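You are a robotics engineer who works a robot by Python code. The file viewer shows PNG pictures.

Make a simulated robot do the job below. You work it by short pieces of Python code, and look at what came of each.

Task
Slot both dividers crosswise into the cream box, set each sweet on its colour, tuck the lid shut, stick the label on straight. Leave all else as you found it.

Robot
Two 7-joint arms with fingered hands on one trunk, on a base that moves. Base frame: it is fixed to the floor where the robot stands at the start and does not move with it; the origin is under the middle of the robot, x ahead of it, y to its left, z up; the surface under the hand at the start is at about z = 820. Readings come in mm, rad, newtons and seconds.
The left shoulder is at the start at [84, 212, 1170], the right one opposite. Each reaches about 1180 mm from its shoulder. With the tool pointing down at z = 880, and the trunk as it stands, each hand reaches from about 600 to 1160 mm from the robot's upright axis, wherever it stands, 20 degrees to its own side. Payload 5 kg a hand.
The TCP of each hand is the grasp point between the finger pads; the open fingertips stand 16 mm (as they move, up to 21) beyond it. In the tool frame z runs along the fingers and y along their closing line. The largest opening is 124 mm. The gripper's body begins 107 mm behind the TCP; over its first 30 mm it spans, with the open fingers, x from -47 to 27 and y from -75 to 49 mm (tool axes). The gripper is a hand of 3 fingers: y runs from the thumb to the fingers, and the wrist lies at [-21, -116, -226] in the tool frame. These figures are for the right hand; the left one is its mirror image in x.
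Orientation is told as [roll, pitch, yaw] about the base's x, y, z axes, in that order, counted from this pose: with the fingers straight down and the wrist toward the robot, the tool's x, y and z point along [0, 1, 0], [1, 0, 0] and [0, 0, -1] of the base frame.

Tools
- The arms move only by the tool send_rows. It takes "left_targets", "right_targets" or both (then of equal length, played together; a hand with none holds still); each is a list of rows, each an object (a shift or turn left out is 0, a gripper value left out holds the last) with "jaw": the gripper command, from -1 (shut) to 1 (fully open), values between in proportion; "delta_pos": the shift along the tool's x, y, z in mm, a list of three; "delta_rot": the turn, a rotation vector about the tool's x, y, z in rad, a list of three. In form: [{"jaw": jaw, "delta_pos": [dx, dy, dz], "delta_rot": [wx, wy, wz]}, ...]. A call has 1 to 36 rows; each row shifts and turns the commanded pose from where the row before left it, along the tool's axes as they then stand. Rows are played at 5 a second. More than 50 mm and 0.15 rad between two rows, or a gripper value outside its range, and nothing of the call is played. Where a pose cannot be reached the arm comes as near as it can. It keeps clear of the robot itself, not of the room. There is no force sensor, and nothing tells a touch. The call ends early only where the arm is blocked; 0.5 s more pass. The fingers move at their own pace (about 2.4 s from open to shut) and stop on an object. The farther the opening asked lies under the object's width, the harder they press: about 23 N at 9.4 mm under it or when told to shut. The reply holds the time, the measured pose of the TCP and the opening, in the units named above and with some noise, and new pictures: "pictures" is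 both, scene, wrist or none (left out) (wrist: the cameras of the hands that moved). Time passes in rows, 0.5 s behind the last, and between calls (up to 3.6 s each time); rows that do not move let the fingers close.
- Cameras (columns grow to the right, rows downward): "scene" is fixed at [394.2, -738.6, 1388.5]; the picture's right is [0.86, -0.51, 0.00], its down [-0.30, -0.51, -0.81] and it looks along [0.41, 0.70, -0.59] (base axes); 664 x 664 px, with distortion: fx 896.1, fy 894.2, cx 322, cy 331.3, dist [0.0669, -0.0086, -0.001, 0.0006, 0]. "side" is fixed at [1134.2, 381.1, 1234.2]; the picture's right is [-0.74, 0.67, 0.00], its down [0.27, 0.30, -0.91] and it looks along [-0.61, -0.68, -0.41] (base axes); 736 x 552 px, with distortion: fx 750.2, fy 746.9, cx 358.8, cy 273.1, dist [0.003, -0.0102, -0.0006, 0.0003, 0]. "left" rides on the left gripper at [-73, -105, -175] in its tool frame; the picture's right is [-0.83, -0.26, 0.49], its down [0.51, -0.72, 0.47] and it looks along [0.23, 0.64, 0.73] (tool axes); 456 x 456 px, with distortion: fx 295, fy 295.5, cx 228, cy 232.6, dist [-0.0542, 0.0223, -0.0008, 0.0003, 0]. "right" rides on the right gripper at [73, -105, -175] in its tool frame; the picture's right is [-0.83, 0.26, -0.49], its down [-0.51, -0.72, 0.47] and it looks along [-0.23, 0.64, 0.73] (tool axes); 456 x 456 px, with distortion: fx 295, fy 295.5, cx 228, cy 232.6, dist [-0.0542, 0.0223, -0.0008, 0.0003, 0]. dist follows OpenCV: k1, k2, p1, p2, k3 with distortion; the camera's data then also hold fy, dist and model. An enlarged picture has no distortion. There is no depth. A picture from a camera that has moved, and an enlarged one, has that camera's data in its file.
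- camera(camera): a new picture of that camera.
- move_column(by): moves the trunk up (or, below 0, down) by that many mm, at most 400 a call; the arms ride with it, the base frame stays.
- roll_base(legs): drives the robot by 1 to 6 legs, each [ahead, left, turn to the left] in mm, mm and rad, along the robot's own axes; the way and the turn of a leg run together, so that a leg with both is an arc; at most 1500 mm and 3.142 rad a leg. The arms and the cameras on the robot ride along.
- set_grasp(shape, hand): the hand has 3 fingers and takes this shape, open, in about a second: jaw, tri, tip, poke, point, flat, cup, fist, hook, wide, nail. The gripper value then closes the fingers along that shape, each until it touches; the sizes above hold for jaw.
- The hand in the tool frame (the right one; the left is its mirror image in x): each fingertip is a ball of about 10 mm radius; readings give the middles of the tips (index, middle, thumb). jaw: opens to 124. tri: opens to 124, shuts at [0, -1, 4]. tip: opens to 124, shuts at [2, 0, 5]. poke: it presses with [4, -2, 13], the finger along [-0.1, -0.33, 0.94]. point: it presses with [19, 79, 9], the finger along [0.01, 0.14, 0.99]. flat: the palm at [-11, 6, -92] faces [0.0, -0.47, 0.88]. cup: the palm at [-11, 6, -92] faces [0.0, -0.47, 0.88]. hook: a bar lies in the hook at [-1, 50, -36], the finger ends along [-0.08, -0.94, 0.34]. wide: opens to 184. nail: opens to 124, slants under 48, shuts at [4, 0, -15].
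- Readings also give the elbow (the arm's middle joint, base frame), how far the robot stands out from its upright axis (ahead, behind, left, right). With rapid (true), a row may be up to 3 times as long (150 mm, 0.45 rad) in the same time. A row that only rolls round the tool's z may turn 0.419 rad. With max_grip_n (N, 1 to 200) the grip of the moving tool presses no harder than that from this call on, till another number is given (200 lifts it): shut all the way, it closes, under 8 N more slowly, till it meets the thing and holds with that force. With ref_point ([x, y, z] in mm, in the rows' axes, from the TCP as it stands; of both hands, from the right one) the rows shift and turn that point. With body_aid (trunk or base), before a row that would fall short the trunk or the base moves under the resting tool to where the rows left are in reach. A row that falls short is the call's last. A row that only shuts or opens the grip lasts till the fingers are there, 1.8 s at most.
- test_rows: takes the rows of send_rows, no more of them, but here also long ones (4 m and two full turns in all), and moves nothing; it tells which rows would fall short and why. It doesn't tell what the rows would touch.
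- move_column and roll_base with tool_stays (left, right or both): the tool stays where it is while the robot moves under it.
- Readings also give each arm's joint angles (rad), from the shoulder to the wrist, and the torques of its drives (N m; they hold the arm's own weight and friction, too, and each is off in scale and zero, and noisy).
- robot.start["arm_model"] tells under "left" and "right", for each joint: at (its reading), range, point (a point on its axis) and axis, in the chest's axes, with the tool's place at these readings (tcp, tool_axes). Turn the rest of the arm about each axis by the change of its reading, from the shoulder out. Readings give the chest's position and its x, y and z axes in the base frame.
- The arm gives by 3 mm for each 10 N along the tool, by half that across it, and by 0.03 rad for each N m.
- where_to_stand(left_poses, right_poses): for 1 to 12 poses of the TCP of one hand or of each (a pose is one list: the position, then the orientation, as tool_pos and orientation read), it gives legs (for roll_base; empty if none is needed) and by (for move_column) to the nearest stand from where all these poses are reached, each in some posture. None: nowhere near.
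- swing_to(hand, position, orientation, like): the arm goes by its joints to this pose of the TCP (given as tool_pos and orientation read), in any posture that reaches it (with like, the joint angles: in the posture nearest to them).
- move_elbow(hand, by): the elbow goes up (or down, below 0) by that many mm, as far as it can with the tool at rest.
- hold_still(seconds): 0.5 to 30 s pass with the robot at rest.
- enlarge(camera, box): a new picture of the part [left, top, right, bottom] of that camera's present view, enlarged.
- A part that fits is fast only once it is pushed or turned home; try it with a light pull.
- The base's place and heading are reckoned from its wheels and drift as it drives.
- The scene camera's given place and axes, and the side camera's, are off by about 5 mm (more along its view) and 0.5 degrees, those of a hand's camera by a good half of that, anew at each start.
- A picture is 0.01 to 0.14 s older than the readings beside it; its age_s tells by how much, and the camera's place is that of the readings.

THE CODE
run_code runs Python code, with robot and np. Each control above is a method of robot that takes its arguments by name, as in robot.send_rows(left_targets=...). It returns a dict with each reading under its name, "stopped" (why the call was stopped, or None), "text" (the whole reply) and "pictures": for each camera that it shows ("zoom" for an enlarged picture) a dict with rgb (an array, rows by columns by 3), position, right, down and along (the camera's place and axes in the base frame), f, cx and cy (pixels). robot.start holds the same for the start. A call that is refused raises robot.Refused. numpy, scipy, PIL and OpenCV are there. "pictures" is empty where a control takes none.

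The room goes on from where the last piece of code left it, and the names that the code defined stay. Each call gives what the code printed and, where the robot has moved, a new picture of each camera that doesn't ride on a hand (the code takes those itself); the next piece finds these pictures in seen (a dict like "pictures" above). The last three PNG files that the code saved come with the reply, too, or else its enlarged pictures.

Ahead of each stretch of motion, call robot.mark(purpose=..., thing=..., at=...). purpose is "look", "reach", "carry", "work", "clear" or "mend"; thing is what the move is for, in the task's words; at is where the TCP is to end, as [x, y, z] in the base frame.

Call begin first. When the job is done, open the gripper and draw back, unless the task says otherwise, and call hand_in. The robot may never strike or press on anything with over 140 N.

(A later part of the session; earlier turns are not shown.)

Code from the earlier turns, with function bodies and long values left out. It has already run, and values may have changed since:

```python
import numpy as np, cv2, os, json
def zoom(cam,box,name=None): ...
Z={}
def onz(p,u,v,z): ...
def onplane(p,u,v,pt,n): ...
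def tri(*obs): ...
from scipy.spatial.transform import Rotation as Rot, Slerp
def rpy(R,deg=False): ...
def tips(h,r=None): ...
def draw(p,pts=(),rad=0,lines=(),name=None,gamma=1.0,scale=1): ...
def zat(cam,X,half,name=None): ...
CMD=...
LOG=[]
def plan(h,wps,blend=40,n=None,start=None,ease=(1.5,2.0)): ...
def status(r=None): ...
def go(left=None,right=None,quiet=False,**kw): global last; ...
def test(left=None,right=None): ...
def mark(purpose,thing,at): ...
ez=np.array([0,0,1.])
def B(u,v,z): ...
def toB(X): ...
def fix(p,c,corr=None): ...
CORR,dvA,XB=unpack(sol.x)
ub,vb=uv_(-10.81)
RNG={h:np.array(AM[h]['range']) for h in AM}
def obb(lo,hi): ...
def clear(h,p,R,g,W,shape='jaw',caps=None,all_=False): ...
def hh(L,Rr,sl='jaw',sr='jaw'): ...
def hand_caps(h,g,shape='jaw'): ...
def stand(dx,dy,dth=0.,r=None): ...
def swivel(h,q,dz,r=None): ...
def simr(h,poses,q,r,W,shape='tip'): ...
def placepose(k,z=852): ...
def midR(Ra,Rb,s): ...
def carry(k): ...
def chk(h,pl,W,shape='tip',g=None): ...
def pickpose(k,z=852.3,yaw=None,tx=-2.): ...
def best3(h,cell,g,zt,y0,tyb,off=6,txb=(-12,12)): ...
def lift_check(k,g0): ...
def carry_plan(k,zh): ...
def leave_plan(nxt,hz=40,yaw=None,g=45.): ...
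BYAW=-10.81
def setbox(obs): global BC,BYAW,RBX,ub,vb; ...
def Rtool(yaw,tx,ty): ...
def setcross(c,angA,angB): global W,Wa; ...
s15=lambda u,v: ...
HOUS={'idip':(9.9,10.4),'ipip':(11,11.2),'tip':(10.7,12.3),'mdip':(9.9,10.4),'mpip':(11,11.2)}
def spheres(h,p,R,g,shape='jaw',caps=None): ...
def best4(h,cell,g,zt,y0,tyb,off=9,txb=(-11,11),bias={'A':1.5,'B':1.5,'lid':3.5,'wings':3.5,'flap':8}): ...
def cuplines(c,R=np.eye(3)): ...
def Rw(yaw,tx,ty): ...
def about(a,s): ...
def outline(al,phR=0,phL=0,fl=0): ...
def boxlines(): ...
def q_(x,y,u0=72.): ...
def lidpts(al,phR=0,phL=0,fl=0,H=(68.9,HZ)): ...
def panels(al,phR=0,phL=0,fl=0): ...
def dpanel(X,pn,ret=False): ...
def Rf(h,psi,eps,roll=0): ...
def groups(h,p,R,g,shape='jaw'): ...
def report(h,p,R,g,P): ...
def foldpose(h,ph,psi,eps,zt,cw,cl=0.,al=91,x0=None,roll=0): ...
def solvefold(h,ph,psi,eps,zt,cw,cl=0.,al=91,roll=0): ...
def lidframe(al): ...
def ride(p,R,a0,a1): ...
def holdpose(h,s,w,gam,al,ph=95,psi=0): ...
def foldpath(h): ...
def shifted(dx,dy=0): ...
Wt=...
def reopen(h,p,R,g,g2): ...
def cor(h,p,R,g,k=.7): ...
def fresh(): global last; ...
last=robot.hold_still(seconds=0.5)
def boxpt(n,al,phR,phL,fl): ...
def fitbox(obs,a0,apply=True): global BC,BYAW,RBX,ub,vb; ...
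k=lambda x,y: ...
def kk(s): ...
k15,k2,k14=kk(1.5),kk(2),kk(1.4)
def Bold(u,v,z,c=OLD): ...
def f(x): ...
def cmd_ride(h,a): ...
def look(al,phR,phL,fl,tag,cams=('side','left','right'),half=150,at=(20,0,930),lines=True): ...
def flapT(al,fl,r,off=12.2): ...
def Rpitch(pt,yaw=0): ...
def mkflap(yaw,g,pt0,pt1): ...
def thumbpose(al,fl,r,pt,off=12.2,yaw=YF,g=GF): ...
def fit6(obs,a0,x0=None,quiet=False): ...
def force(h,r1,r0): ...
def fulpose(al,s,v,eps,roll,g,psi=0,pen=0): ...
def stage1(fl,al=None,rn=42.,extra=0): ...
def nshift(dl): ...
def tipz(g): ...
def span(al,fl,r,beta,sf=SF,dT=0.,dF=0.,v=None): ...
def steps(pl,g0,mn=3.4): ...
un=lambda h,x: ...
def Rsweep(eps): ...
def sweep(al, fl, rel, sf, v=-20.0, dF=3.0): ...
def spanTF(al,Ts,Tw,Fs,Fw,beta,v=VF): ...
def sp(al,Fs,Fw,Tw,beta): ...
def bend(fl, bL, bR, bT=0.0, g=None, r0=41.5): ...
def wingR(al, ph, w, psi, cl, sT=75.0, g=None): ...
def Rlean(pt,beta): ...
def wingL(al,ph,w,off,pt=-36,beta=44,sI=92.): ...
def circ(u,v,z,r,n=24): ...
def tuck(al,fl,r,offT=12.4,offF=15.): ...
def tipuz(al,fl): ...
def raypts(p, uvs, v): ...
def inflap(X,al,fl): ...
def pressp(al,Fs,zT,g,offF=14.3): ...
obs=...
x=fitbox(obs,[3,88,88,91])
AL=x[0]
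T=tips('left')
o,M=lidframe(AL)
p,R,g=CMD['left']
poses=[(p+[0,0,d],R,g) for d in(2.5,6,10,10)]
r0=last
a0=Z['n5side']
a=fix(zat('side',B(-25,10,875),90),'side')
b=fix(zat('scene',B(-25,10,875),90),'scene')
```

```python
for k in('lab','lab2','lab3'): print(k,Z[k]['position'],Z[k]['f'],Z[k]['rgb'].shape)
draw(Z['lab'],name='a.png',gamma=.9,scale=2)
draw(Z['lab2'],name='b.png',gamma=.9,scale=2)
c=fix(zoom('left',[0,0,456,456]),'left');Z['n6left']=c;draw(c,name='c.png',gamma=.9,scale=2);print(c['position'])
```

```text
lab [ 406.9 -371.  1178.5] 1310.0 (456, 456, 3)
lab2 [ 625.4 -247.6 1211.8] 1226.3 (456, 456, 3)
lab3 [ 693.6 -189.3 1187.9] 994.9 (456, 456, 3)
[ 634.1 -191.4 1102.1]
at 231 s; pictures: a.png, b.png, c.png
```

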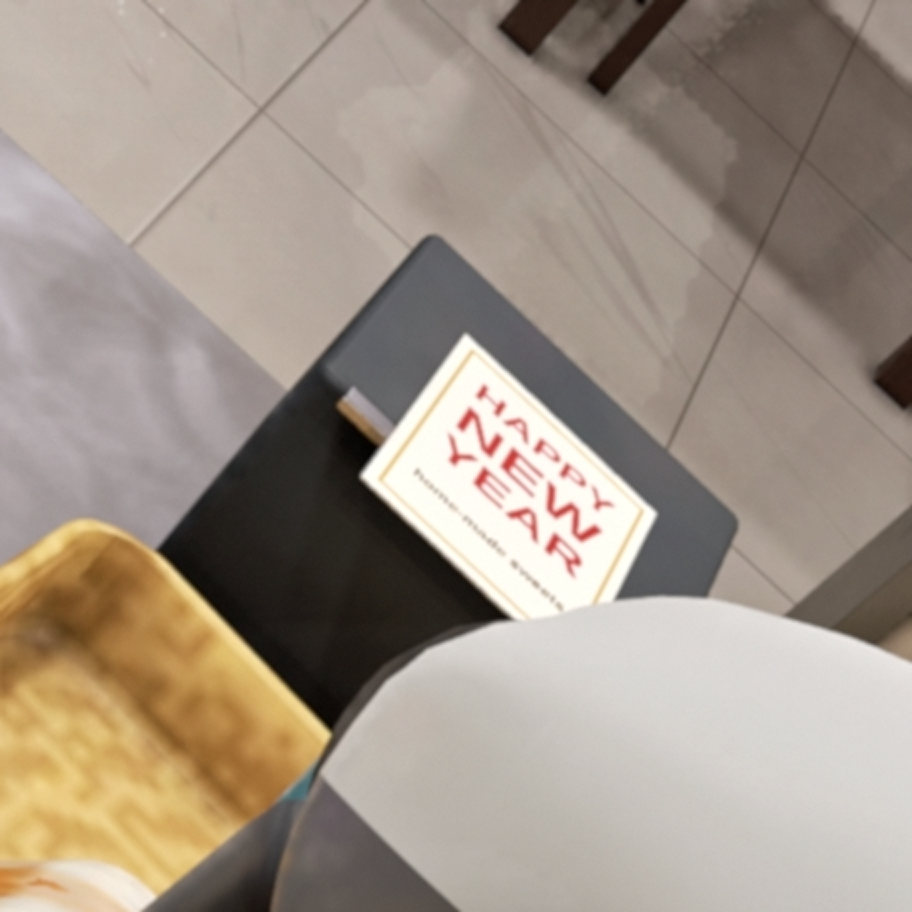

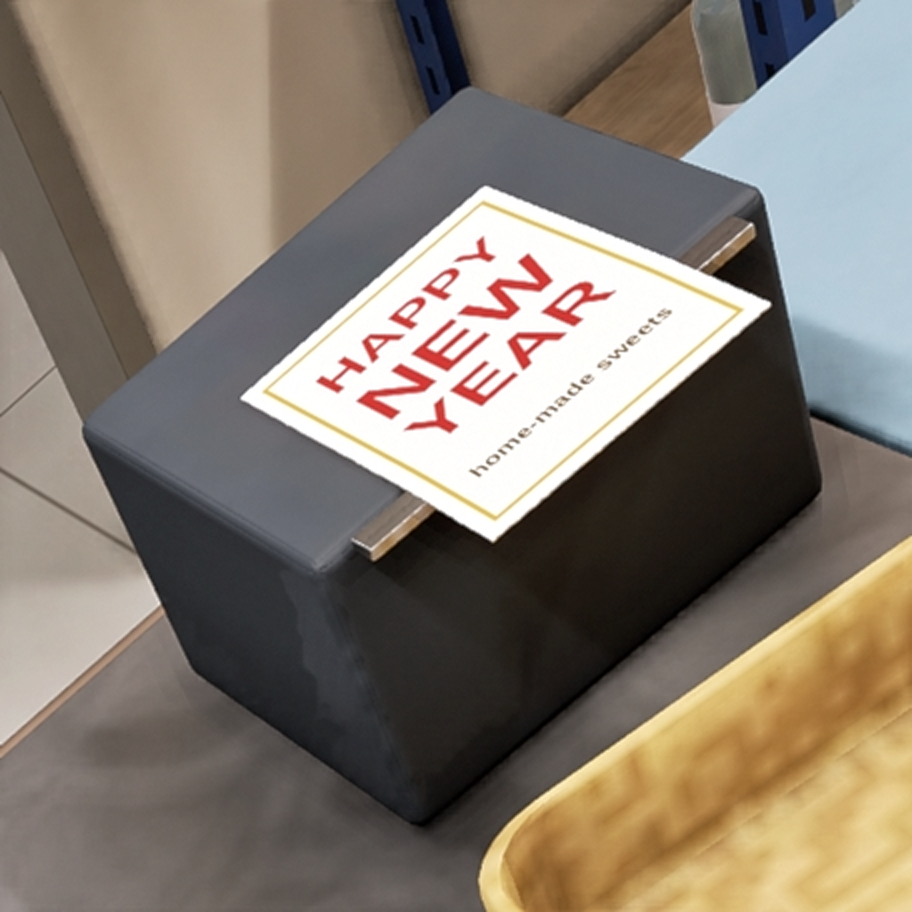

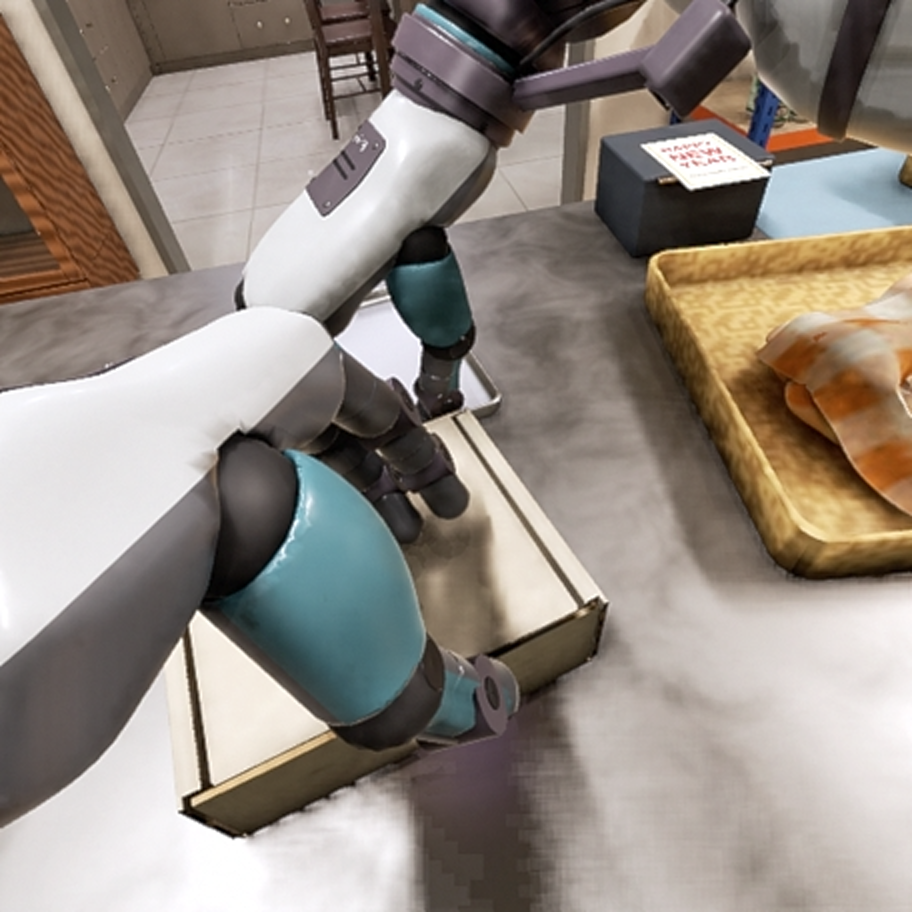

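```python
Z['lab4']=fix(zoom('left',[285,35,400,150]),'left');draw(Z['lab4'],name='a.png',gamma=.9,scale=2);
print(CORR)
```

```text
{'scene': array([-0.9, -1.8,  3.2, -0. ,  0. ,  0. ]), 'side': array([-1.2,  0. ,  2.3,  0. ,  0. , -0. ]), 'right': array([-1.3, -1.2, -0.5, -0. ,  0. , -0. ]), 'left': array([ 0.1, -3.1, -5.8,  0. ,  0. , -0. ])}
at 231 s; pictures: a.png
```

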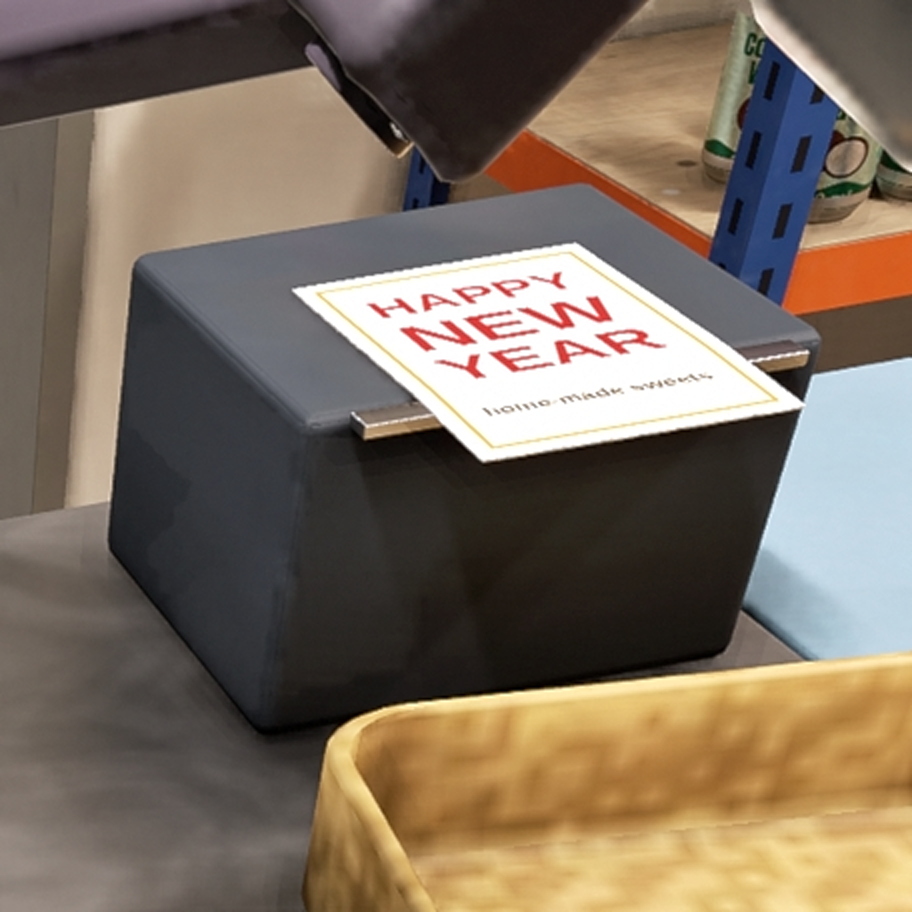

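```python
l1=fix(Z['lab'],'right');l2,l3,l4=Z['lab2'],Z['lab3'],Z['lab4']
OB={'TL':[(l1,467,335),(l2,242,399),(l3,310,304),(l4,292,290)],
    'TR':[(l1,657,514),(l2,487,186),(l3,555,271),(l4,577,243)],
    'BL':[(l1,360,476),(l2,495,542),(l3,466,535),(l4,483,461)],
    'BR':[(l2,770,303),(l3,732,495),(l4,803,408)],
    'barL':[(l1,341,400),(l2,371,549),(l3,364,481),(l4,364,428)],
    'barR':[(l2,752,224),(l3,739,427),(l4,809,353)],
    'dTLf':[(l1,325,368),(l2,318,568),(l3,320,473),(l4,307,425)],
    'dTLb':[(l1,432,233),(l2,83,428),(l3,174,242),(l4,137,258)],
    'dTRb':[(l1,740,522),(l2,470,86),(l3,570,193),(l4,585,183)],
    'dTRf':[(l2,762,190),(l3,751,408),(l4,819,328)],
    'dBLf':[(l2,421,824),(l3,257,707),(l4,265,731)],
    'dBRf':[(l2,820,490),(l3,642,648),(l4,728,652)],
    'dBLb':[(l2,193,667),(l3,129,487),(l4,109,552)]}
LP={}
for k,o in OB.items():
    t=tri(*[(p,*k2(u,v)) for p,u,v in o]);LP[k]=t[0];print(k,t)
for k in('dBLf','dBRf','dBLb'): print(k,[onz(p,*k2(u,v),820.5).round(1) for p,u,v in OB[k]])
print('w',np.linalg.norm(LP['TL']-LP['TR']),np.linalg.norm(LP['BL']-LP['BR']),'h',np.linalg.norm(LP['TL']-LP['BL']),np.linalg.norm(LP['TR']-LP['BR']))
```

```text
TL (array([1108. , -554.6,  896.6]), [2.3, 1.6, 2.2, 1.6])
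TR (array([1093.3, -623.4,  896.7]), [2.1, 1.6, 2.0, 1.6])
BL (array([1009. , -532.8,  895.7]), [1.6, 1.2, 1.7, 1.6])
BR (array([ 992.1, -597.6,  897.6]), [1.1, 1.1, 1.0])
barL (array([1037.7, -524.2,  894.9]), [1.0, 1.2, 1.9, 1.4])
barR (array([1012.5, -617. ,  898.1]), [1.0, 1.1, 0.8])
dTLf (array([1047.6, -517.7,  893.9]), [1.7, 0.8, 2.3, 1.6])
dTLb (array([1150.4, -539. ,  895.4]), [2.1, 1.7, 1.9, 1.6])
dTRb (array([1127.5, -654.7,  895.1]), [2.1, 1.5, 2.2, 2.2])
dTRf (array([1015.6, -622.7,  900.3]), [2.2, 1.6, 1.8])
dBLf (array([1041.6, -513.3,  827.8]), [1.1, 1.1, 0.9])
dBRf (array([1017.6, -625.5,  827.6]), [0.7, 1.2, 0.7])
dBLb (array([1146.6, -536. ,  825.5]), [1.4, 1.7, 0.8])
dBLf [array([1049. , -519.3,  820.5]), array([1047.9, -518.3,  820.5]), array([1053.9, -522.5,  820.5])]
dBRf [array([1024.7, -633.3,  820.5]), array([1023.4, -632.3,  820.5]), array([1028.7, -637.9,  820.5])]
dBLb [array([1154.6, -541.5,  820.5]), array([1150.6, -538.6,  820.5]), array([1157.5, -542.7,  820.5])]
w 70.34270002213162 67.06198295439012 h 101.3734905075854 104.47911128979288
at 231 s; pictures: none, as the robot has not moved
```

```python
# basket rim near the dispenser
t=tri((l1,*k2(78,520)),(l2,*k2(497,845)),(l3,*k2(335,757)),(l4,*k2(350,722)));print('rim corner',t)
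for z in(860,865,870):
    print(z,[[onz(p,*k2(*u),z)[:2].round().tolist() for u in us] for p,us in((l1,[(130,533),(330,738)]),(l2,[(560,783),(911,538)]),(l3,[(400,744),(911,714)]),(l4,[(420,703),(911,652)]))])
print(Wt['basket'])
print(RNG['right'].T,last['right_joint angles'])
for g in(0,16):
    print(g,[(n,np.round(a).tolist(),np.round(b).tolist(),r) for n,a,b,r in hand_caps('right',g,'jaw')])
print(HOUS)
```

```text
rim corner (array([ 979. , -484.7,  865.3]), [4.9, 3.8, 1.9, 1.4])
860 [[[990.0, -496.0], [968.0, -562.0]], [[983.0, -511.0], [956.0, -587.0]], [[983.0, -507.0], [940.0, -629.0]], [[988.0, -509.0], [954.0, -605.0]]]
865 [[[981.0, -494.0], [959.0, -559.0]], [[978.0, -507.0], [951.0, -582.0]], [[979.0, -502.0], [936.0, -622.0]], [[981.0, -503.0], [948.0, -597.0]]]
870 [[[972.0, -492.0], [951.0, -556.0]], [[973.0, -504.0], [947.0, -577.0]], [[975.0, -498.0], [932.0, -616.0]], [[974.0, -496.0], [941.0, -588.0]]]
(array([ 834. , -551.2,  855. ]), array([[ 1. ,  0.2,  0. ],
       [-0.2,  1. ,  0. ],
       [ 0. ,  0. ,  1. ]]), array([150. , 127.5,  35. ]))
[[-1.2 -0.4 -2.6  0.  -2.9 -2.  -3. ]
 [ 3.   2.6  2.6  2.5  2.9  2.   3. ]] [1.908, 0.559, -1.347, 1.166, 1.901, -1.222, -1.021]
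0 [('itip', [8.0, 9.0, 5.0], [9.0, 18.0, -11.0], 10.3), ('idip', [9.0, 18.0, -11.0], [9.0, 18.0, -11.0], 12), ('imid', [9.0, 18.0, -11.0], [12.0, 31.0, -41.0], 10), ('ipip', [12.0, 31.0, -41.0], [12.0, 31.0, -41.0], 13), ('iprox', [12.0, 31.0, -41.0], [12.0, 20.0, -80.0], 12.5), ('ttip', [0.0, -10.0, 3.0], [1.0, -23.0, -17.0], 11), ('tip', [1.0, -23.0, -17.0], [1.0, -23.0, -17.0], 13), ('tmid', [1.0, -23.0, -17.0], [3.0, -39.0, -56.0], 11), ('tmcp', [3.0, -39.0, -56.0], [3.0, -39.0, -56.0], 15), ('tprox', [3.0, -42.0, -68.0], [3.0, -48.0, -108.0], 20), ('palm1', [8.0, 17.0, -94.0], [-8.0, -40.0, -146.0], 19), ('palm2', [-21.0, 29.0, -92.0], [-24.0, -36.0, -146.0], 19), ('flange', [-21.0, -62.0, -154.0], [-21.0, -85.0, -185.0], 34), ('wrist', [-21.0, -116.0, -226.0], [-21.0, -149.0, -270.0], 58), ('cam', [75.0, -110.0, -181.0], [78.0, -119.0, -191.0], 20), ('stalk', [75.0, -110.0, -181.0], [5.0, -68.0, -160.0], 8), ('mtip', [-16.0, 9.0, 4.0], [-16.0, 27.0, -5.0], 10.3), ('mdip', [-16.0, 27.0, -5.0], [-16.0, 27.0, -5.0], 12), ('mmid', [-16.0, 27.0, -5.0], [-16.0, 45.0, -35.0], 10), ('mpip', [-16.0, 45.0, -35.0], [-16.0, 45.0, -35.0], 13), ('mprox', [-16.0, 45.0, -35.0], [-22.0, 38.0, -82.0], 12.5)]
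16 [('itip', [8.0, 17.0, 5.0], [9.0, 25.0, -12.0], 10.3), ('idip', [9.0, 25.0, -12.0], [9.0, 25.0, -12.0], 12), ('imid', [9.0, 25.0, -12.0], [11.0, 36.0, -42.0], 10), ('ipip', [11.0, 36.0, -42.0], [11.0, 36.0, -42.0], 13), ('iprox', [11.0, 36.0, -42.0], [12.0, 20.0, -80.0], 12.5), ('ttip', [0.0, -18.0, 3.0], [1.0, -30.0, -18.0], 11), ('tip', [1.0, -30.0, -18.0], [1.0, -30.0, -18.0], 13), ('tmid', [1.0, -30.0, -18.0], [2.0, -43.0, -56.0], 11), ('tmcp', [2.0, -43.0, -56.0], [2.0, -43.0, -56.0], 15), ('tprox', [2.0, -46.0, -68.0], [3.0, -48.0, -108.0], 20), ('palm1', [8.0, 17.0, -94.0], [-8.0, -40.0, -146.0], 19), ('palm2', [-21.0, 29.0, -92.0], [-24.0, -36.0, -146.0], 19), ('flange', [-21.0, -62.0, -154.0], [-21.0, -85.0, -185.0], 34), ('wrist', [-21.0, -116.0, -226.0], [-21.0, -149.0, -270.0], 58), ('cam', [75.0, -110.0, -181.0], [78.0, -119.0, -191.0], 20), ('stalk', [75.0, -110.0, -181.0], [5.0, -68.0, -160.0], 8), ('mtip', [-16.0, 17.0, 4.0], [-16.0, 35.0, -5.0], 10.3), ('mdip', [-16.0, 35.0, -5.0], [-16.0, 35.0, -5.0], 12), ('mmid', [-16.0, 35.0, -5.0], [-16.0, 52.0, -36.0], 10), ('mpip', [-16.0, 52.0, -36.0], [-16.0, 52.0, -36.0], 13), ('mprox', [-16.0, 52.0, -36.0], [-22.0, 38.0, -82.0], 12.5)]
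{'idip': (9.9, 10.4), 'ipip': (11, 11.2), 'tip': (10.7, 12.3), 'mdip': (9.9, 10.4), 'mpip': (11, 11.2)}
at 231 s; pictures: none, as the robot has not moved
```

```python
print([(n,np.round(a).tolist(),np.round(b).tolist(),r) for n,a,b,r in hand_caps('right',16,'tip') if n[0] in 'im'])
draw(Z['n0side'],name='a.png',gamma=.9,scale=1.4)
draw(Z['n0left'],name='b.png',gamma=.9,scale=2)
draw(Z['v8left'],name='c.png',gamma=.9,scale=2);print(Z['v8left']['position'])
```

```text
[('itip', [1.0, 18.0, 4.0], [3.0, 25.0, -12.0], 10.3), ('idip', [3.0, 25.0, -12.0], [3.0, 25.0, -12.0], 12), ('imid', [3.0, 25.0, -12.0], [6.0, 34.0, -42.0], 10), ('ipip', [6.0, 34.0, -42.0], [6.0, 34.0, -42.0], 13), ('iprox', [6.0, 34.0, -42.0], [12.0, 20.0, -80.0], 12.5), ('mtip', [-12.0, -4.0, -53.0], [-14.0, 4.0, -35.0], 10.3), ('mdip', [-14.0, 4.0, -35.0], [-14.0, 4.0, -35.0], 12), ('mmid', [-14.0, 4.0, -35.0], [-17.0, 37.0, -36.0], 10), ('mpip', [-17.0, 37.0, -36.0], [-17.0, 37.0, -36.0], 13), ('mprox', [-17.0, 37.0, -36.0], [-22.0, 38.0, -82.0], 12.5)]
[ 630.1 -266.9 1211.9]
at 231 s; pictures: a.png, b.png, c.png
```

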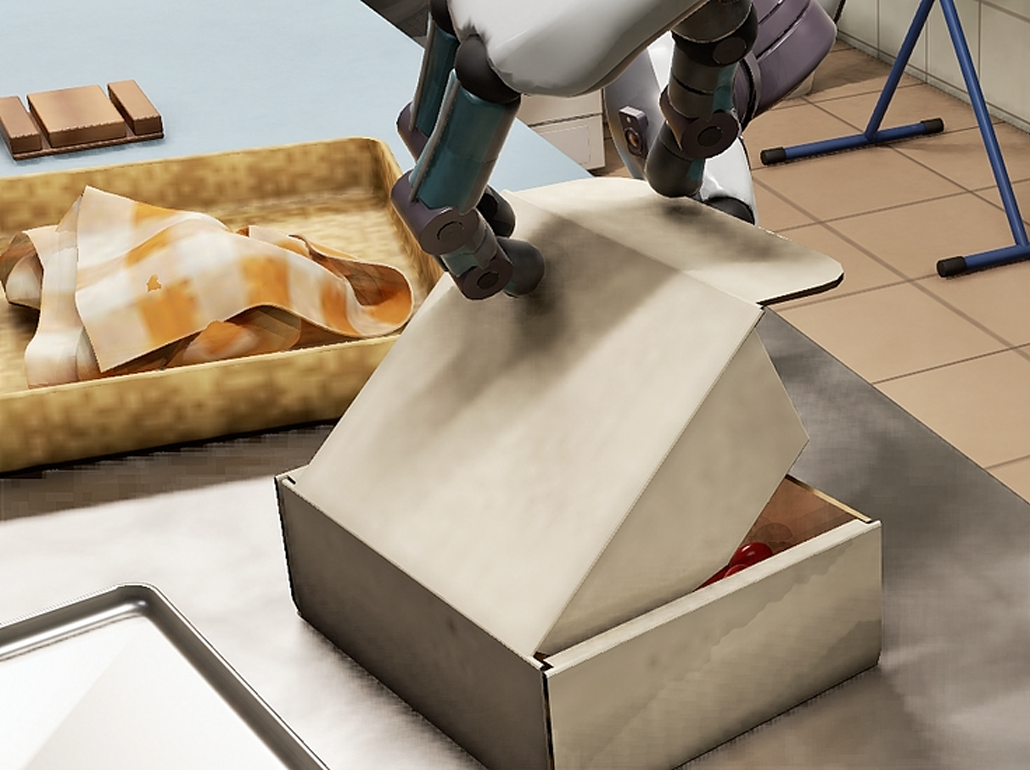

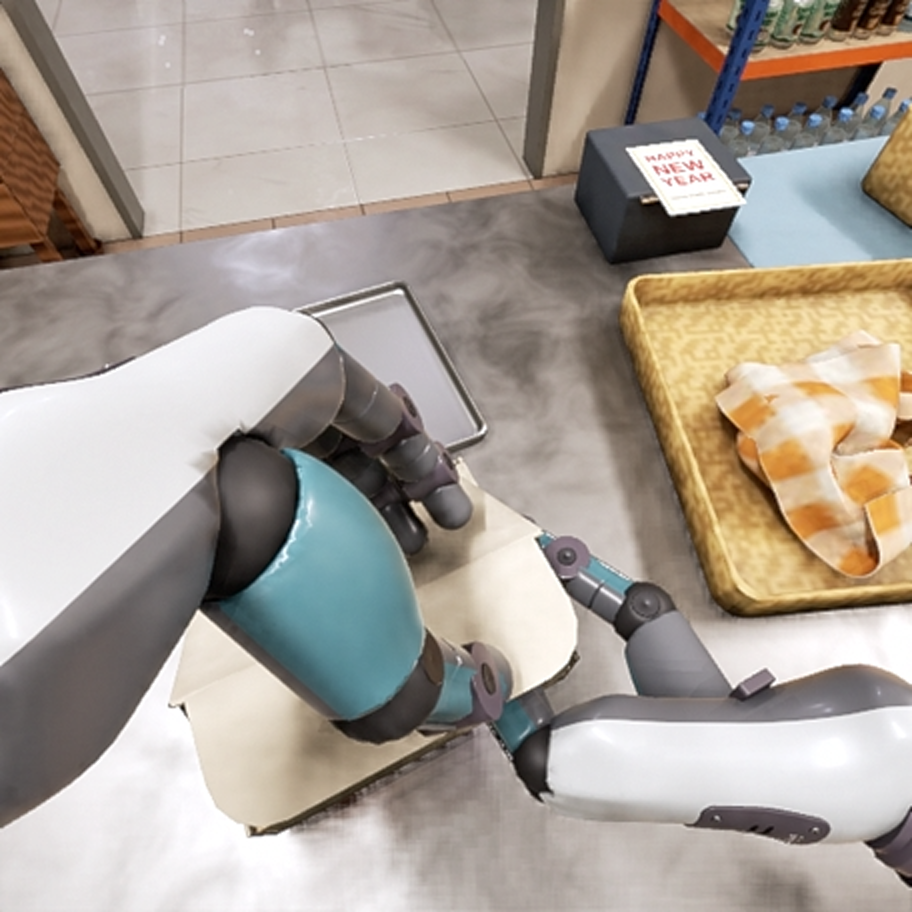

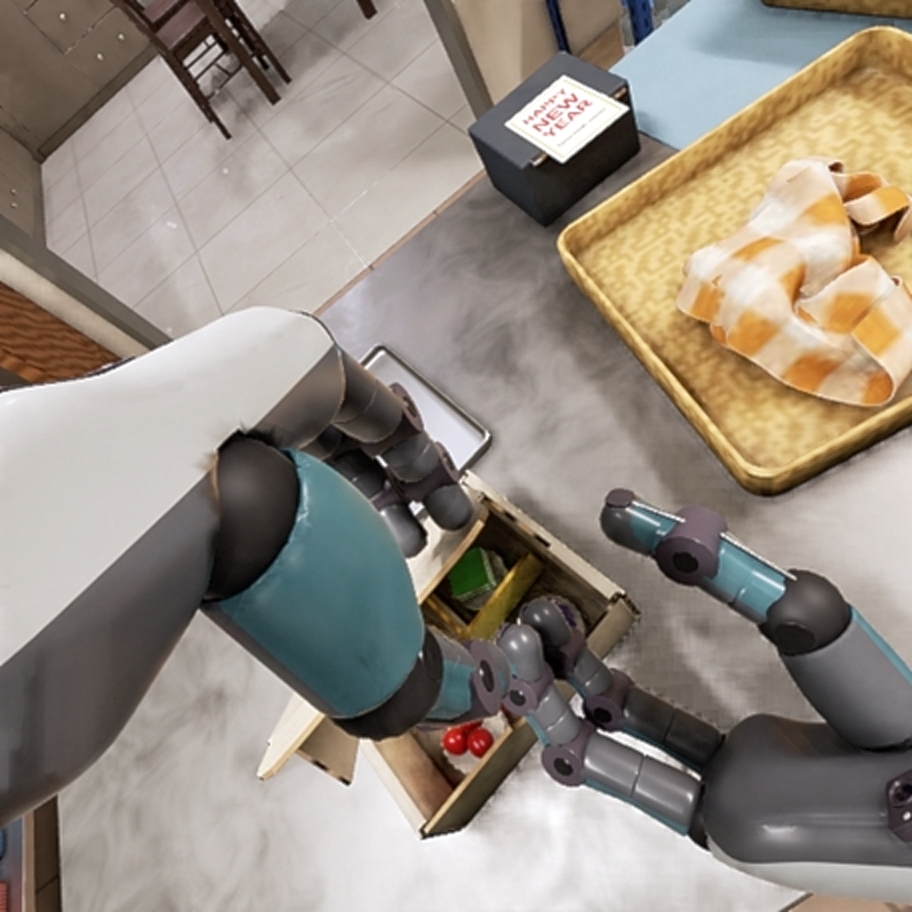

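```python
s_,n0,v8=Z['n0side'],Z['n0left'],Z['v8left']
print('peak',tri((s_,*k14(88,187)),(n0,*k2(897,345)),(v8,*k2(828,163))))
print('corner',tri((s_,*k14(101,372)),(n0,*k2(716,398)),(v8,*k2(677,306))))
print('hump',tri((s_,*k14(215,222)),(n0,*k2(830,410))))
for z in(855,860,865): print(z,'left rim side',[onz(s_,*k14(*u),z)[:2].round().tolist() for u in[(2,396),(200,366),(392,337)]],'left cam',[onz(n0,*k2(*u),z)[:2].round().tolist() for u in[(636,320),(680,455),(724,580)]])
def frame2(yaw): 
    y=np.radians(yaw);return np.array([[np.cos(y),-np.sin(y),0],[np.sin(y),np.cos(y),0],[0,0,1]])
LYAW=-13.0;RL=frame2(LYAW);LB=np.array([1000.5,-565.5,896.5])   # middle of the label's near edge
def Lp_(a,b,z): return LB+RL@np.array([a,b,z])
def lobb(lo,hi): lo=np.array(lo,float);hi=np.array(hi,float);return (Lp_(*((lo+hi)/2)),RL,(hi-lo)/2)
RB_=frame2(-20.2)
def mkW():
    return {'disp':lobb([32,-59,-76],[142,59,-1]),'bar':lobb([25,-49,-4],[34,49,-.5]),
    'rim':(np.array([954.,-560,843])+0*ez,RB_,np.array([7,200,23.])),
    'cloth':(np.array([815.,-560,850]),RB_,np.array([95,110,35.])),'table':Wt['table']}
WL=mkW()
def Rup(yaw,eps):
    e=np.radians(eps);z=np.array([np.cos(e),0,-np.sin(e)]);y=np.array([-np.sin(e),0,-np.cos(e)]);return frame2(yaw)@np.array([np.cross(y,z),y,z]).T
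def pinchpose(eps,g,shape,da=10.,b=0.):
    R=Rup(LYAW,eps);e=np.radians(eps)
    # lower ball's middle da inside the edge when shut
    lowa=4.5*np.cos(e)-10/np.cos(e)*np.sin(e)
    return Lp_(da-lowa,b,4.0*np.sin(e)),R,g
for sh in('tip','jaw'):
    for eps in(20,25,30,35,40):
        print(sh,eps,[clear('right',*pinchpose(eps,g,sh),WL,sh,all_=True)[:4] for g in(20,)],clear('right',*pinchpose(eps,3,sh),{'rim':WL['rim']},sh))
```

```text
peak (array([ 816.9, -586. ,  897. ]), [1.0, 3.7, 3.0])
corner (array([ 858. , -483.7,  846.1]), [0.3, 1.2, 1.2])
hump (array([ 793.5, -493.7,  900.8]), [1.7, 1.7])
855 left rim side [[905.0, -468.0], [829.0, -442.0], [750.0, -414.0]] left cam [[948.0, -468.0], [825.0, -421.0], [739.0, -390.0]]
860 left rim side [[908.0, -457.0], [833.0, -431.0], [755.0, -404.0]] left cam [[944.0, -464.0], [823.0, -417.0], [738.0, -387.0]]
865 left rim side [[911.0, -446.0], [837.0, -420.0], [760.0, -393.0]] left cam [[940.0, -460.0], [821.0, -414.0], [737.0, -384.0]]
tip 20 [[(-7.3, 'cloth', 'mprox'), (-3.1, 'rim', 'mprox'), (9.5, 'bar', 'ttip'), (12.9, 'disp', 'ttip')]] (-3.1, 'rim', 'mprox')
tip 25 [[(-0.6, 'cloth', 'mprox'), (1.4, 'rim', 'mprox'), (8.3, 'bar', 'ttip'), (11.1, 'disp', 'ttip')]] (1.4, 'rim', 'mprox')
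tip 30 [[(6.0, 'rim', 'mprox'), (7.0, 'cloth', 'mprox'), (7.3, 'bar', 'ttip'), (9.3, 'disp', 'ttip')]] (6.0, 'rim', 'mprox')
tip 35 [[(6.5, 'bar', 'ttip'), (7.6, 'disp', 'ttip'), (10.6, 'rim', 'mprox'), (14.0, 'cloth', 'mprox')]] (10.6, 'rim', 'mprox')
tip 40 [[(5.5, 'bar', 'ttip'), (6.1, 'disp', 'ttip'), (15.4, 'rim', 'mprox'), (21.1, 'cloth', 'mprox')]] (15.4, 'rim', 'mprox')
jaw 20 [[(-18.2, 'rim', 'mprox'), (-8.7, 'cloth', 'mprox'), (9.5, 'bar', 'ttip'), (12.9, 'disp', 'ttip')]] (-12.0, 'rim', 'mprox')
jaw 25 [[(-13.1, 'rim', 'mprox'), (-2.9, 'cloth', 'mprox'), (8.3, 'bar', 'ttip'), (11.1, 'disp', 'ttip')]] (-7.3, 'rim', 'mprox')
jaw 30 [[(-7.9, 'rim', 'mprox'), (2.6, 'cloth', 'mprox'), (7.3, 'bar', 'ttip'), (9.3, 'disp', 'ttip')]] (-2.4, 'rim', 'mprox')
jaw 35 [[(-2.4, 'rim', 'mprox'), (6.5, 'bar', 'ttip'), (7.6, 'disp', 'ttip'), (8.0, 'cloth', 'mprox')]] (2.6, 'rim', 'mprox')
jaw 40 [[(3.2, 'rim', 'mprox'), (5.5, 'bar', 'ttip'), (6.1, 'disp', 'ttip'), (13.1, 'cloth', 'mprox')]] (7.8, 'rim', 'mprox')
at 231 s; pictures: none, as the robot has not moved
```

```python
WL['cloth']=(np.array([790.,-560,860]),RB_,np.array([75,110,42.]));WL['cloth2']=(np.array([850.,-570,845]),RB_,np.array([55,110,25.]))
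WA={'table':Wt['table'],'cloth':WL['cloth'],'basket':(np.array([822.,-545,843]),RB_,np.array([140,170,22.]))}
def Rdn(yaw,eps):
    e=np.radians(eps);z=np.array([np.cos(e),0,-np.sin(e)]);y=np.array([np.sin(e),0,np.cos(e)]);return frame2(yaw)@np.array([np.cross(y,z),y,z]).T
q0=np.array(last['right_joint angles'])
for nm_,Rg,Rp in(('up',Rup(LYAW,32),Rup(BYAW,23)),('dn',Rdn(LYAW,46),Rdn(BYAW,25))):
    pg=Lp_(14,0,2);pp=B(-33,0,916)
    w=[(CMD['right'][0]+[8,-15,70],CMD['right'][1],32),(pg-Rg[:,2]*70+[0,0,25],Rg,22),(pg,Rg,22)]
    pl=plan('right',w)
    q,wst,e,m,o=simr('right',pl,q0,last,WA);print(nm_,len(pl),'q',q.round(2),wst,e,m,'elbow',o[-1][1][3].round())
    w2=[(pg+[0,0,70],Rg,0),(pp+[0,-60,50],Rp,0),(pp,Rp,0)]
    pl2=plan('right',w2,start=[pg,Rg,0]);q2,wst,e,m,o=simr('right',pl2,q,last,WA);print('   place',len(pl2),'q',q2.round(2),wst,e,m,'elbow',o[-1][1][3].round())
    test(right=(pl+pl2)[::2])
```

```text
up 18 q [ 2.1  0.8 -1.6  1.1  1.3 -1.2 -2.5] (120, 'cloth', 0) 0.0 0.48 elbow [ 466. -636. 1143.]
   place 14 q [ 2.1  0.7 -1.6  2.1  1.  -1.4 -1.7] (162, 'cloth', 0) 0.0 0.4 elbow [ 491. -602. 1143.]
16 rows: right hand would fall short: row 16 (row 16: the arm would meet the other arm; short by 69.0 mm and 0.0 rad; the last pose is in reach with the trunk moved by -50.0 mm; with body_aid the robot looks for a place from which the rows are in reach)
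right fingertips at the last pose, as now bent (base frame): [[749.0, -205.0, 898.0], [749.0, -181.0, 898.0], [769.0, -196.0, 947.0]]
dn 19 q [ 1.4  0.9 -0.9  1.5 -0.1 -0.7  1.3] (14, 'cloth', 18) 0.0 0.71 elbow [ 357. -682.  970.]
   place 14 q [ 1.1  0.7 -1.   2.1 -0.9 -1.1  1.4] (24, 'cloth', 0) 0.0 0.29 elbow [ 301. -604.  831.]
17 rows: every row is in reach
right fingertips at the last pose, as now bent (base frame): [[769.0, -179.0, 939.0], [771.0, -203.0, 938.0], [747.0, -188.0, 890.0]]
at 231 s; pictures: scene, side
```

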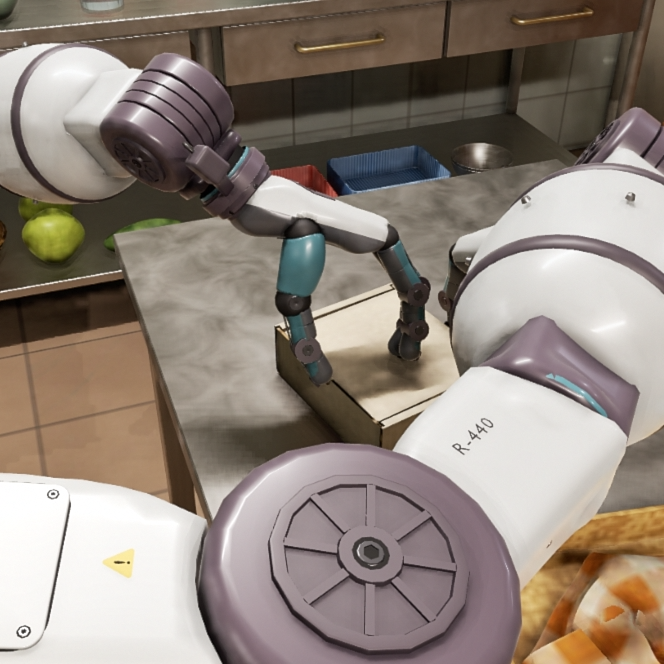

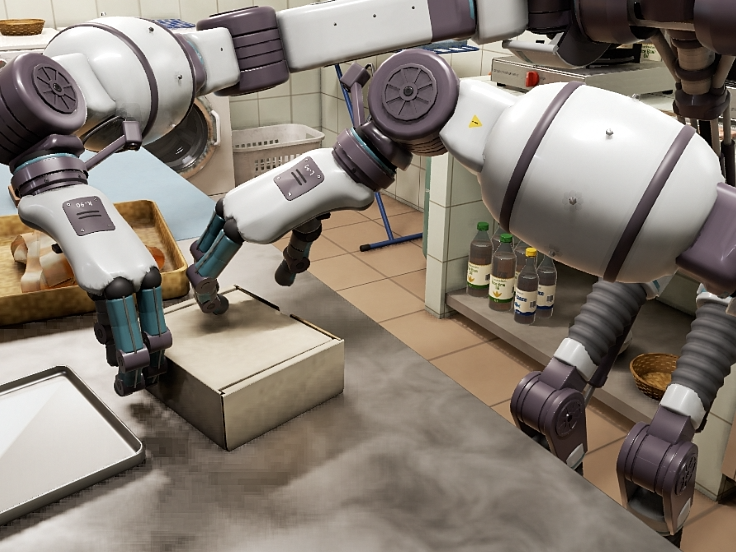

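```python
EPS=33.
pg,Rg,_=pinchpose(EPS,24,'tip')
pg=pg+np.array([3,-3,-3])
ph=pg-Rg[:,2]*50+[0,0,32]
p0,R0,g0=CMD['right']
wr=[(p0+7*ub+[0,0,42]-8*vb,R0,g0,30),(np.array([935,-390,965.]),midR(R0,Rg,.5),60,48),(ph,Rg,100,48)]
plr=plan('right',wr,blend=[20,90])
# left: pinning orientation
Rpin=Rot.from_euler('z',0,degrees=True).as_matrix()@Rf('left',0,80)
print(rpy(Rpin,True),Rpin.round(2))
pl0,Rl0,gl0=CMD['left']
wl=[(pl0+[0,0,30],Rl0,gl0,25),(B(40,35,965),Rpin,30,40)]
pll=plan('left',wl,blend=15,n=len(plr))
print(len(plr),len(pll))
WB2={'box':obb([-70.3,-89,820],[70.3,89,881.5]),'tray':obb([108,-130,820],[300,130,833]),**WL}
for l,r in zip(pll,plr): print(toB(l[0]).round(),r[0].round(),clear('left',*l,WB2),clear('right',*un('right',r),WB2),hh(l,r))
chk('left',pll,WA,'jaw');chk('right',plr,WA,'jaw');test(left=steps(pll,gl0),right=steps(plr,g0))
print(clear('right',ph,Rg,124,WL,'tip',all_=True))
```

```text
[ 10.    0.  -88.1] [[ 1.   0.   0.2]
 [ 0.  -1.   0. ]
 [ 0.2  0.  -1. ]]
16 16
[-43. -30. 919.] [ 888. -227.  873.] (17.8, 'box', 'mtip') (5.8, 'box', 'idip') (38.6, 'mprox', 'iprox')
[-41. -28. 938.] [ 893. -233.  898.] (37.0, 'box', 'mtip') (13.8, 'box', 'itip') (42.2, 'mprox', 'iprox')
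[-37. -25. 943.] [ 899. -253.  913.] (43.3, 'box', 'mtip') (24.7, 'box', 'itip') (41.7, 'mprox', 'iprox')
[-31. -20. 945.] [ 905. -277.  922.] (46.7, 'box', 'ttip') (31.8, 'box', 'itip') (44.1, 'mprox', 'ipip')
[-24. -15. 947.] [ 912. -302.  931.] (47.8, 'box', 'ttip') (38.9, 'box', 'itip') (53.3, 'mpip', 'ipip')
[-18. -10. 949.] [ 918. -326.  940.] (49.1, 'box', 'ttip') (52.2, 'box', 'itip') (64.6, 'mprox', 'mpip')
[-11.  -5. 951.] [ 925. -351.  948.] (50.7, 'box', 'ttip') (68.3, 'box', 'mdip') (76.0, 'mprox', 'mprox')
[ -5.  -0. 953.] [ 931. -377.  954.] (52.6, 'box', 'ttip') (82.6, 'box', 'mdip') (91.8, 'mprox', 'mprox')
[  1.   5. 954.] [ 937. -402.  958.] (54.6, 'box', 'ttip') (94.0, 'cloth', 'itip') (111.2, 'mpip', 'palm2')
[  8.  10. 956.] [ 944. -428.  960.] (56.8, 'box', 'ttip') (69.5, 'cloth', 'itip') (132.1, 'mpip', 'palm2')
[ 14.  15. 958.] [ 950. -455.  961.] (59.1, 'box', 'ttip') (44.3, 'cloth', 'itip') (156.9, 'mpip', 'palm2')
[ 21.  20. 960.] [ 956. -481.  960.] (61.6, 'box', 'ttip') (24.5, 'cloth', 'itip') (185.0, 'mprox', 'palm2')
[ 27.  25. 961.] [ 963. -508.  958.] (64.2, 'box', 'ttip') (18.2, 'cloth', 'mdip') (216.0, 'mprox', 'palm2')
[ 34.  30. 963.] [ 969. -535.  956.] (66.5, 'box', 'itip') (12.9, 'cloth', 'mprox') (249.1, 'mprox', 'palm2')
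[ 38.  34. 965.] [ 973. -555.  955.] (66.9, 'box', 'itip') (12.4, 'cloth', 'mprox') (272.1, 'palm2', 'wrist')
[ 40.  35. 965.] [ 975. -562.  955.] (67.1, 'box', 'itip') (13.8, 'cloth', 'mprox') (276.8, 'palm2', 'wrist')
hand [79, 98, 105, 108, 109, 111, 112, 114, 116, 118, 121, 123, 126, 128, 128, 129] (79.3, 'table', 'mtip') arm (165, 'table', 0) ik err 0.0 margin 0.57 elbow [ 523.  289. 1090.]
hand [38, 62, 76, 83, 83, 81, 81, 68, 59, 55, 46, 27, 21, 14, 14, 16] (13.6, 'cloth', 'mprox') arm (116, 'cloth', 0) ik err 0.0 margin 0.49 elbow [ 441. -665. 1169.]
16 rows: every row is in reach
left fingertips at the last pose, as now bent (base frame): [[821.0, -190.0, 957.0], [845.0, -189.0, 961.0], [827.0, -107.0, 959.0]]
right fingertips at the last pose, as now bent (base frame): [[960.0, -567.0, 931.0], [966.0, -544.0, 930.0], [990.0, -566.0, 975.0]]
[(17.3, 'rim', 'itip'), (23.1, 'cloth2', 'itip'), (35.9, 'cloth', 'iprox'), (62.3, 'table', 'itip'), (75.7, 'bar', 'itip'), (82.7, 'disp', 'itip')]
at 231 s; pictures: scene, side
```

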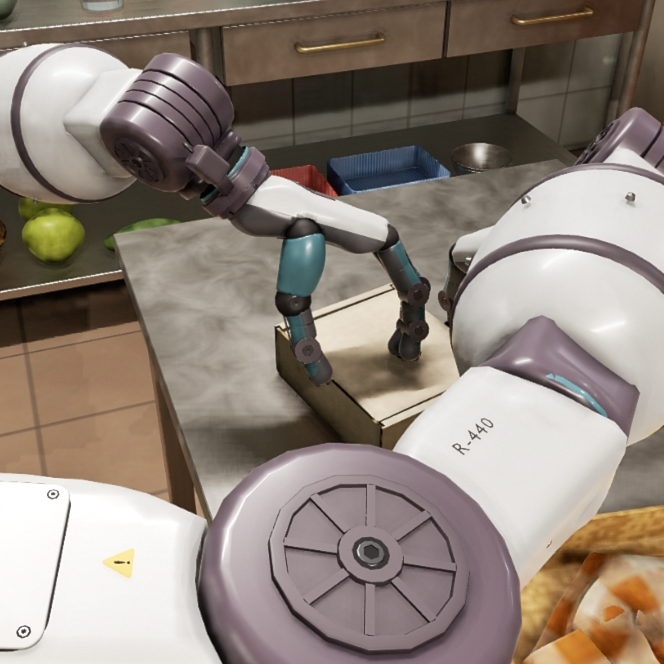

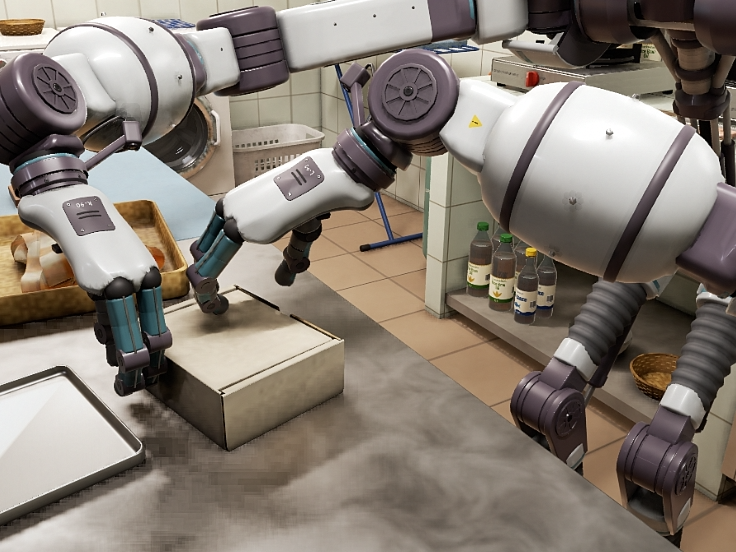

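```python
ph=pg-Rg[:,2]*50+[0,0,44]
wr=[(p0+8*ub+[0,0,45]-8*vb,R0,g0,30),(np.array([938,-390,975.]),midR(R0,Rg,.5),65,48),(ph,Rg,110,48)]
plr=plan('right',wr,blend=[20,90])
Rpin=Rot.from_euler('z',8,degrees=True).as_matrix()@Rf('left',0,80)
X,nm,th,fi=groups('left',B(0,0,900),Rpin,30);print([(n,toB(X[nm==n][0,:3]).round(1).tolist()) for n in('ttip','itip','mtip')])
wl=[(pl0+[0,0,30],Rl0,gl0,25),(B(44,30,962),Rpin,28,40)]
pll=plan('left',wl,blend=15,n=len(plr))
print(min(hh(l,r) for l,r in zip(pll,plr)));chk('right',plr,WA,'jaw')
```

```text
[('ttip', [-3.0, 24.8, 897.0]), ('itip', [-4.1, -24.8, 893.9]), ('mtip', [19.2, -21.5, 898.3])]
(38.7, 'mprox', 'iprox')
hand [38, 63, 79, 87, 88, 88, 89, 77, 68, 63, 52, 32, 25, 23, 22, 22] (21.6, 'cloth', 'mprox') arm (116, 'cloth', 0) ik err 0.0 margin 0.48 elbow [ 441. -665. 1174.]
at 231 s; pictures: none, as the robot has not moved
```

```python
mark('reach','label',ph)
go(left=steps(pll,gl0),right=steps(plr,g0),max_grip_n=22)
if not last['stopped']:
    last=robot.set_grasp(shape='tip',hand='right');LOG.append(last);CMD['right'][2]=124.
    status()
c=fix(zoom('right',[0,0,456,456]),'right');Z['e1right']=c
Lq=[(LP[a_],LP[b_]) for a_,b_ in(('TL','TR'),('TR','BR'),('BR','BL'),('BL','TL'),('barL','barR'))]
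draw(c,lines=Lq,pts=tips('right'),rad=10,name='a.png',gamma=.8,scale=2)
a=fix(zat('side',B(0,0,875),110),'side');Z['e1side']=a;draw(a,name='b.png',gamma=.8,scale=1.4);
```

```text
left pos [ 830.6 -154.   960.6] rpy [  9.9   0.4 -80. ] err [-3.1  1.5 -1.4] [0.4 0.2 0. ] gap 27.2 elbow [522.0, 290.8, 1088.4] 
   q [1.902, 0.499, -1.208, 1.531, 1.497, -1.166, -0.501] tau [43.63, -0.01, 15.72, 1.16, 0.27, 1.53, -0.05] 
   tips [[-8.6, 24.4, 5.4], [15.4, 24.3, 5.3], [-0.6, -24.9, 4.0]]
right pos [ 971.5 -562.7  964.9] rpy [ -0.3  57.1 166.7] err [-3.5 -0.8 -2. ] [ 0.1 -0.1 -0.1] gap 109.7 elbow [440.2, -667.7, 1171.6] 
   q [2.131, 0.85, -1.55, 1.285, 1.347, -1.319, -2.45] tau [30.81, -1.58, 17.1, 0.85, -0.45, 0.06, -0.13] 
   tips [[9.2, 63.8, 4.6], [-16.4, 64.2, 4.4], [-0.6, -65.3, 3.4]]
t 234.6 chest [77.8, -123.0, 1181.8] base [9.6, -127.3, 0.002] stopped None
left pos [ 830.6 -154.   960.8] rpy [  9.9   0.4 -80. ] err [-3.1  1.5 -1.2] [0.4 0.2 0. ] gap 27.1 elbow [522.0, 290.8, 1088.4] 
   q [1.902, 0.499, -1.208, 1.531, 1.496, -1.166, -0.501] tau [43.72, 0.39, 15.66, 1.2, 0.46, 1.7, -0.14] 
   tips [[-8.6, 24.4, 5.4], [15.4, 24.3, 5.3], [-0.6, -24.9, 4.0]]
right pos [ 971.4 -562.4  965.3] rpy [ -0.3  57.1 166.6] err [-3.6 -0.5 -1.6] [ 0.1 -0.1 -0.2] gap 120.3 elbow [440.2, -667.7, 1171.6] 
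   q [2.131, 0.85, -1.55, 1.285, 1.347, -1.319, -2.449] tau [30.12, -1.92, 16.8, -0.05, -0.37, 0.13, -0.13] 
   tips [[0.5, 70.5, 3.0], [-12.6, -4.3, -50.5], [0.2, -74.0, 2.1]]
t 235.5 chest [77.7, -123.0, 1181.8] base [9.6, -127.3, 0.002] stopped None
at 236 s; pictures: scene, side, a.png, b.png
```

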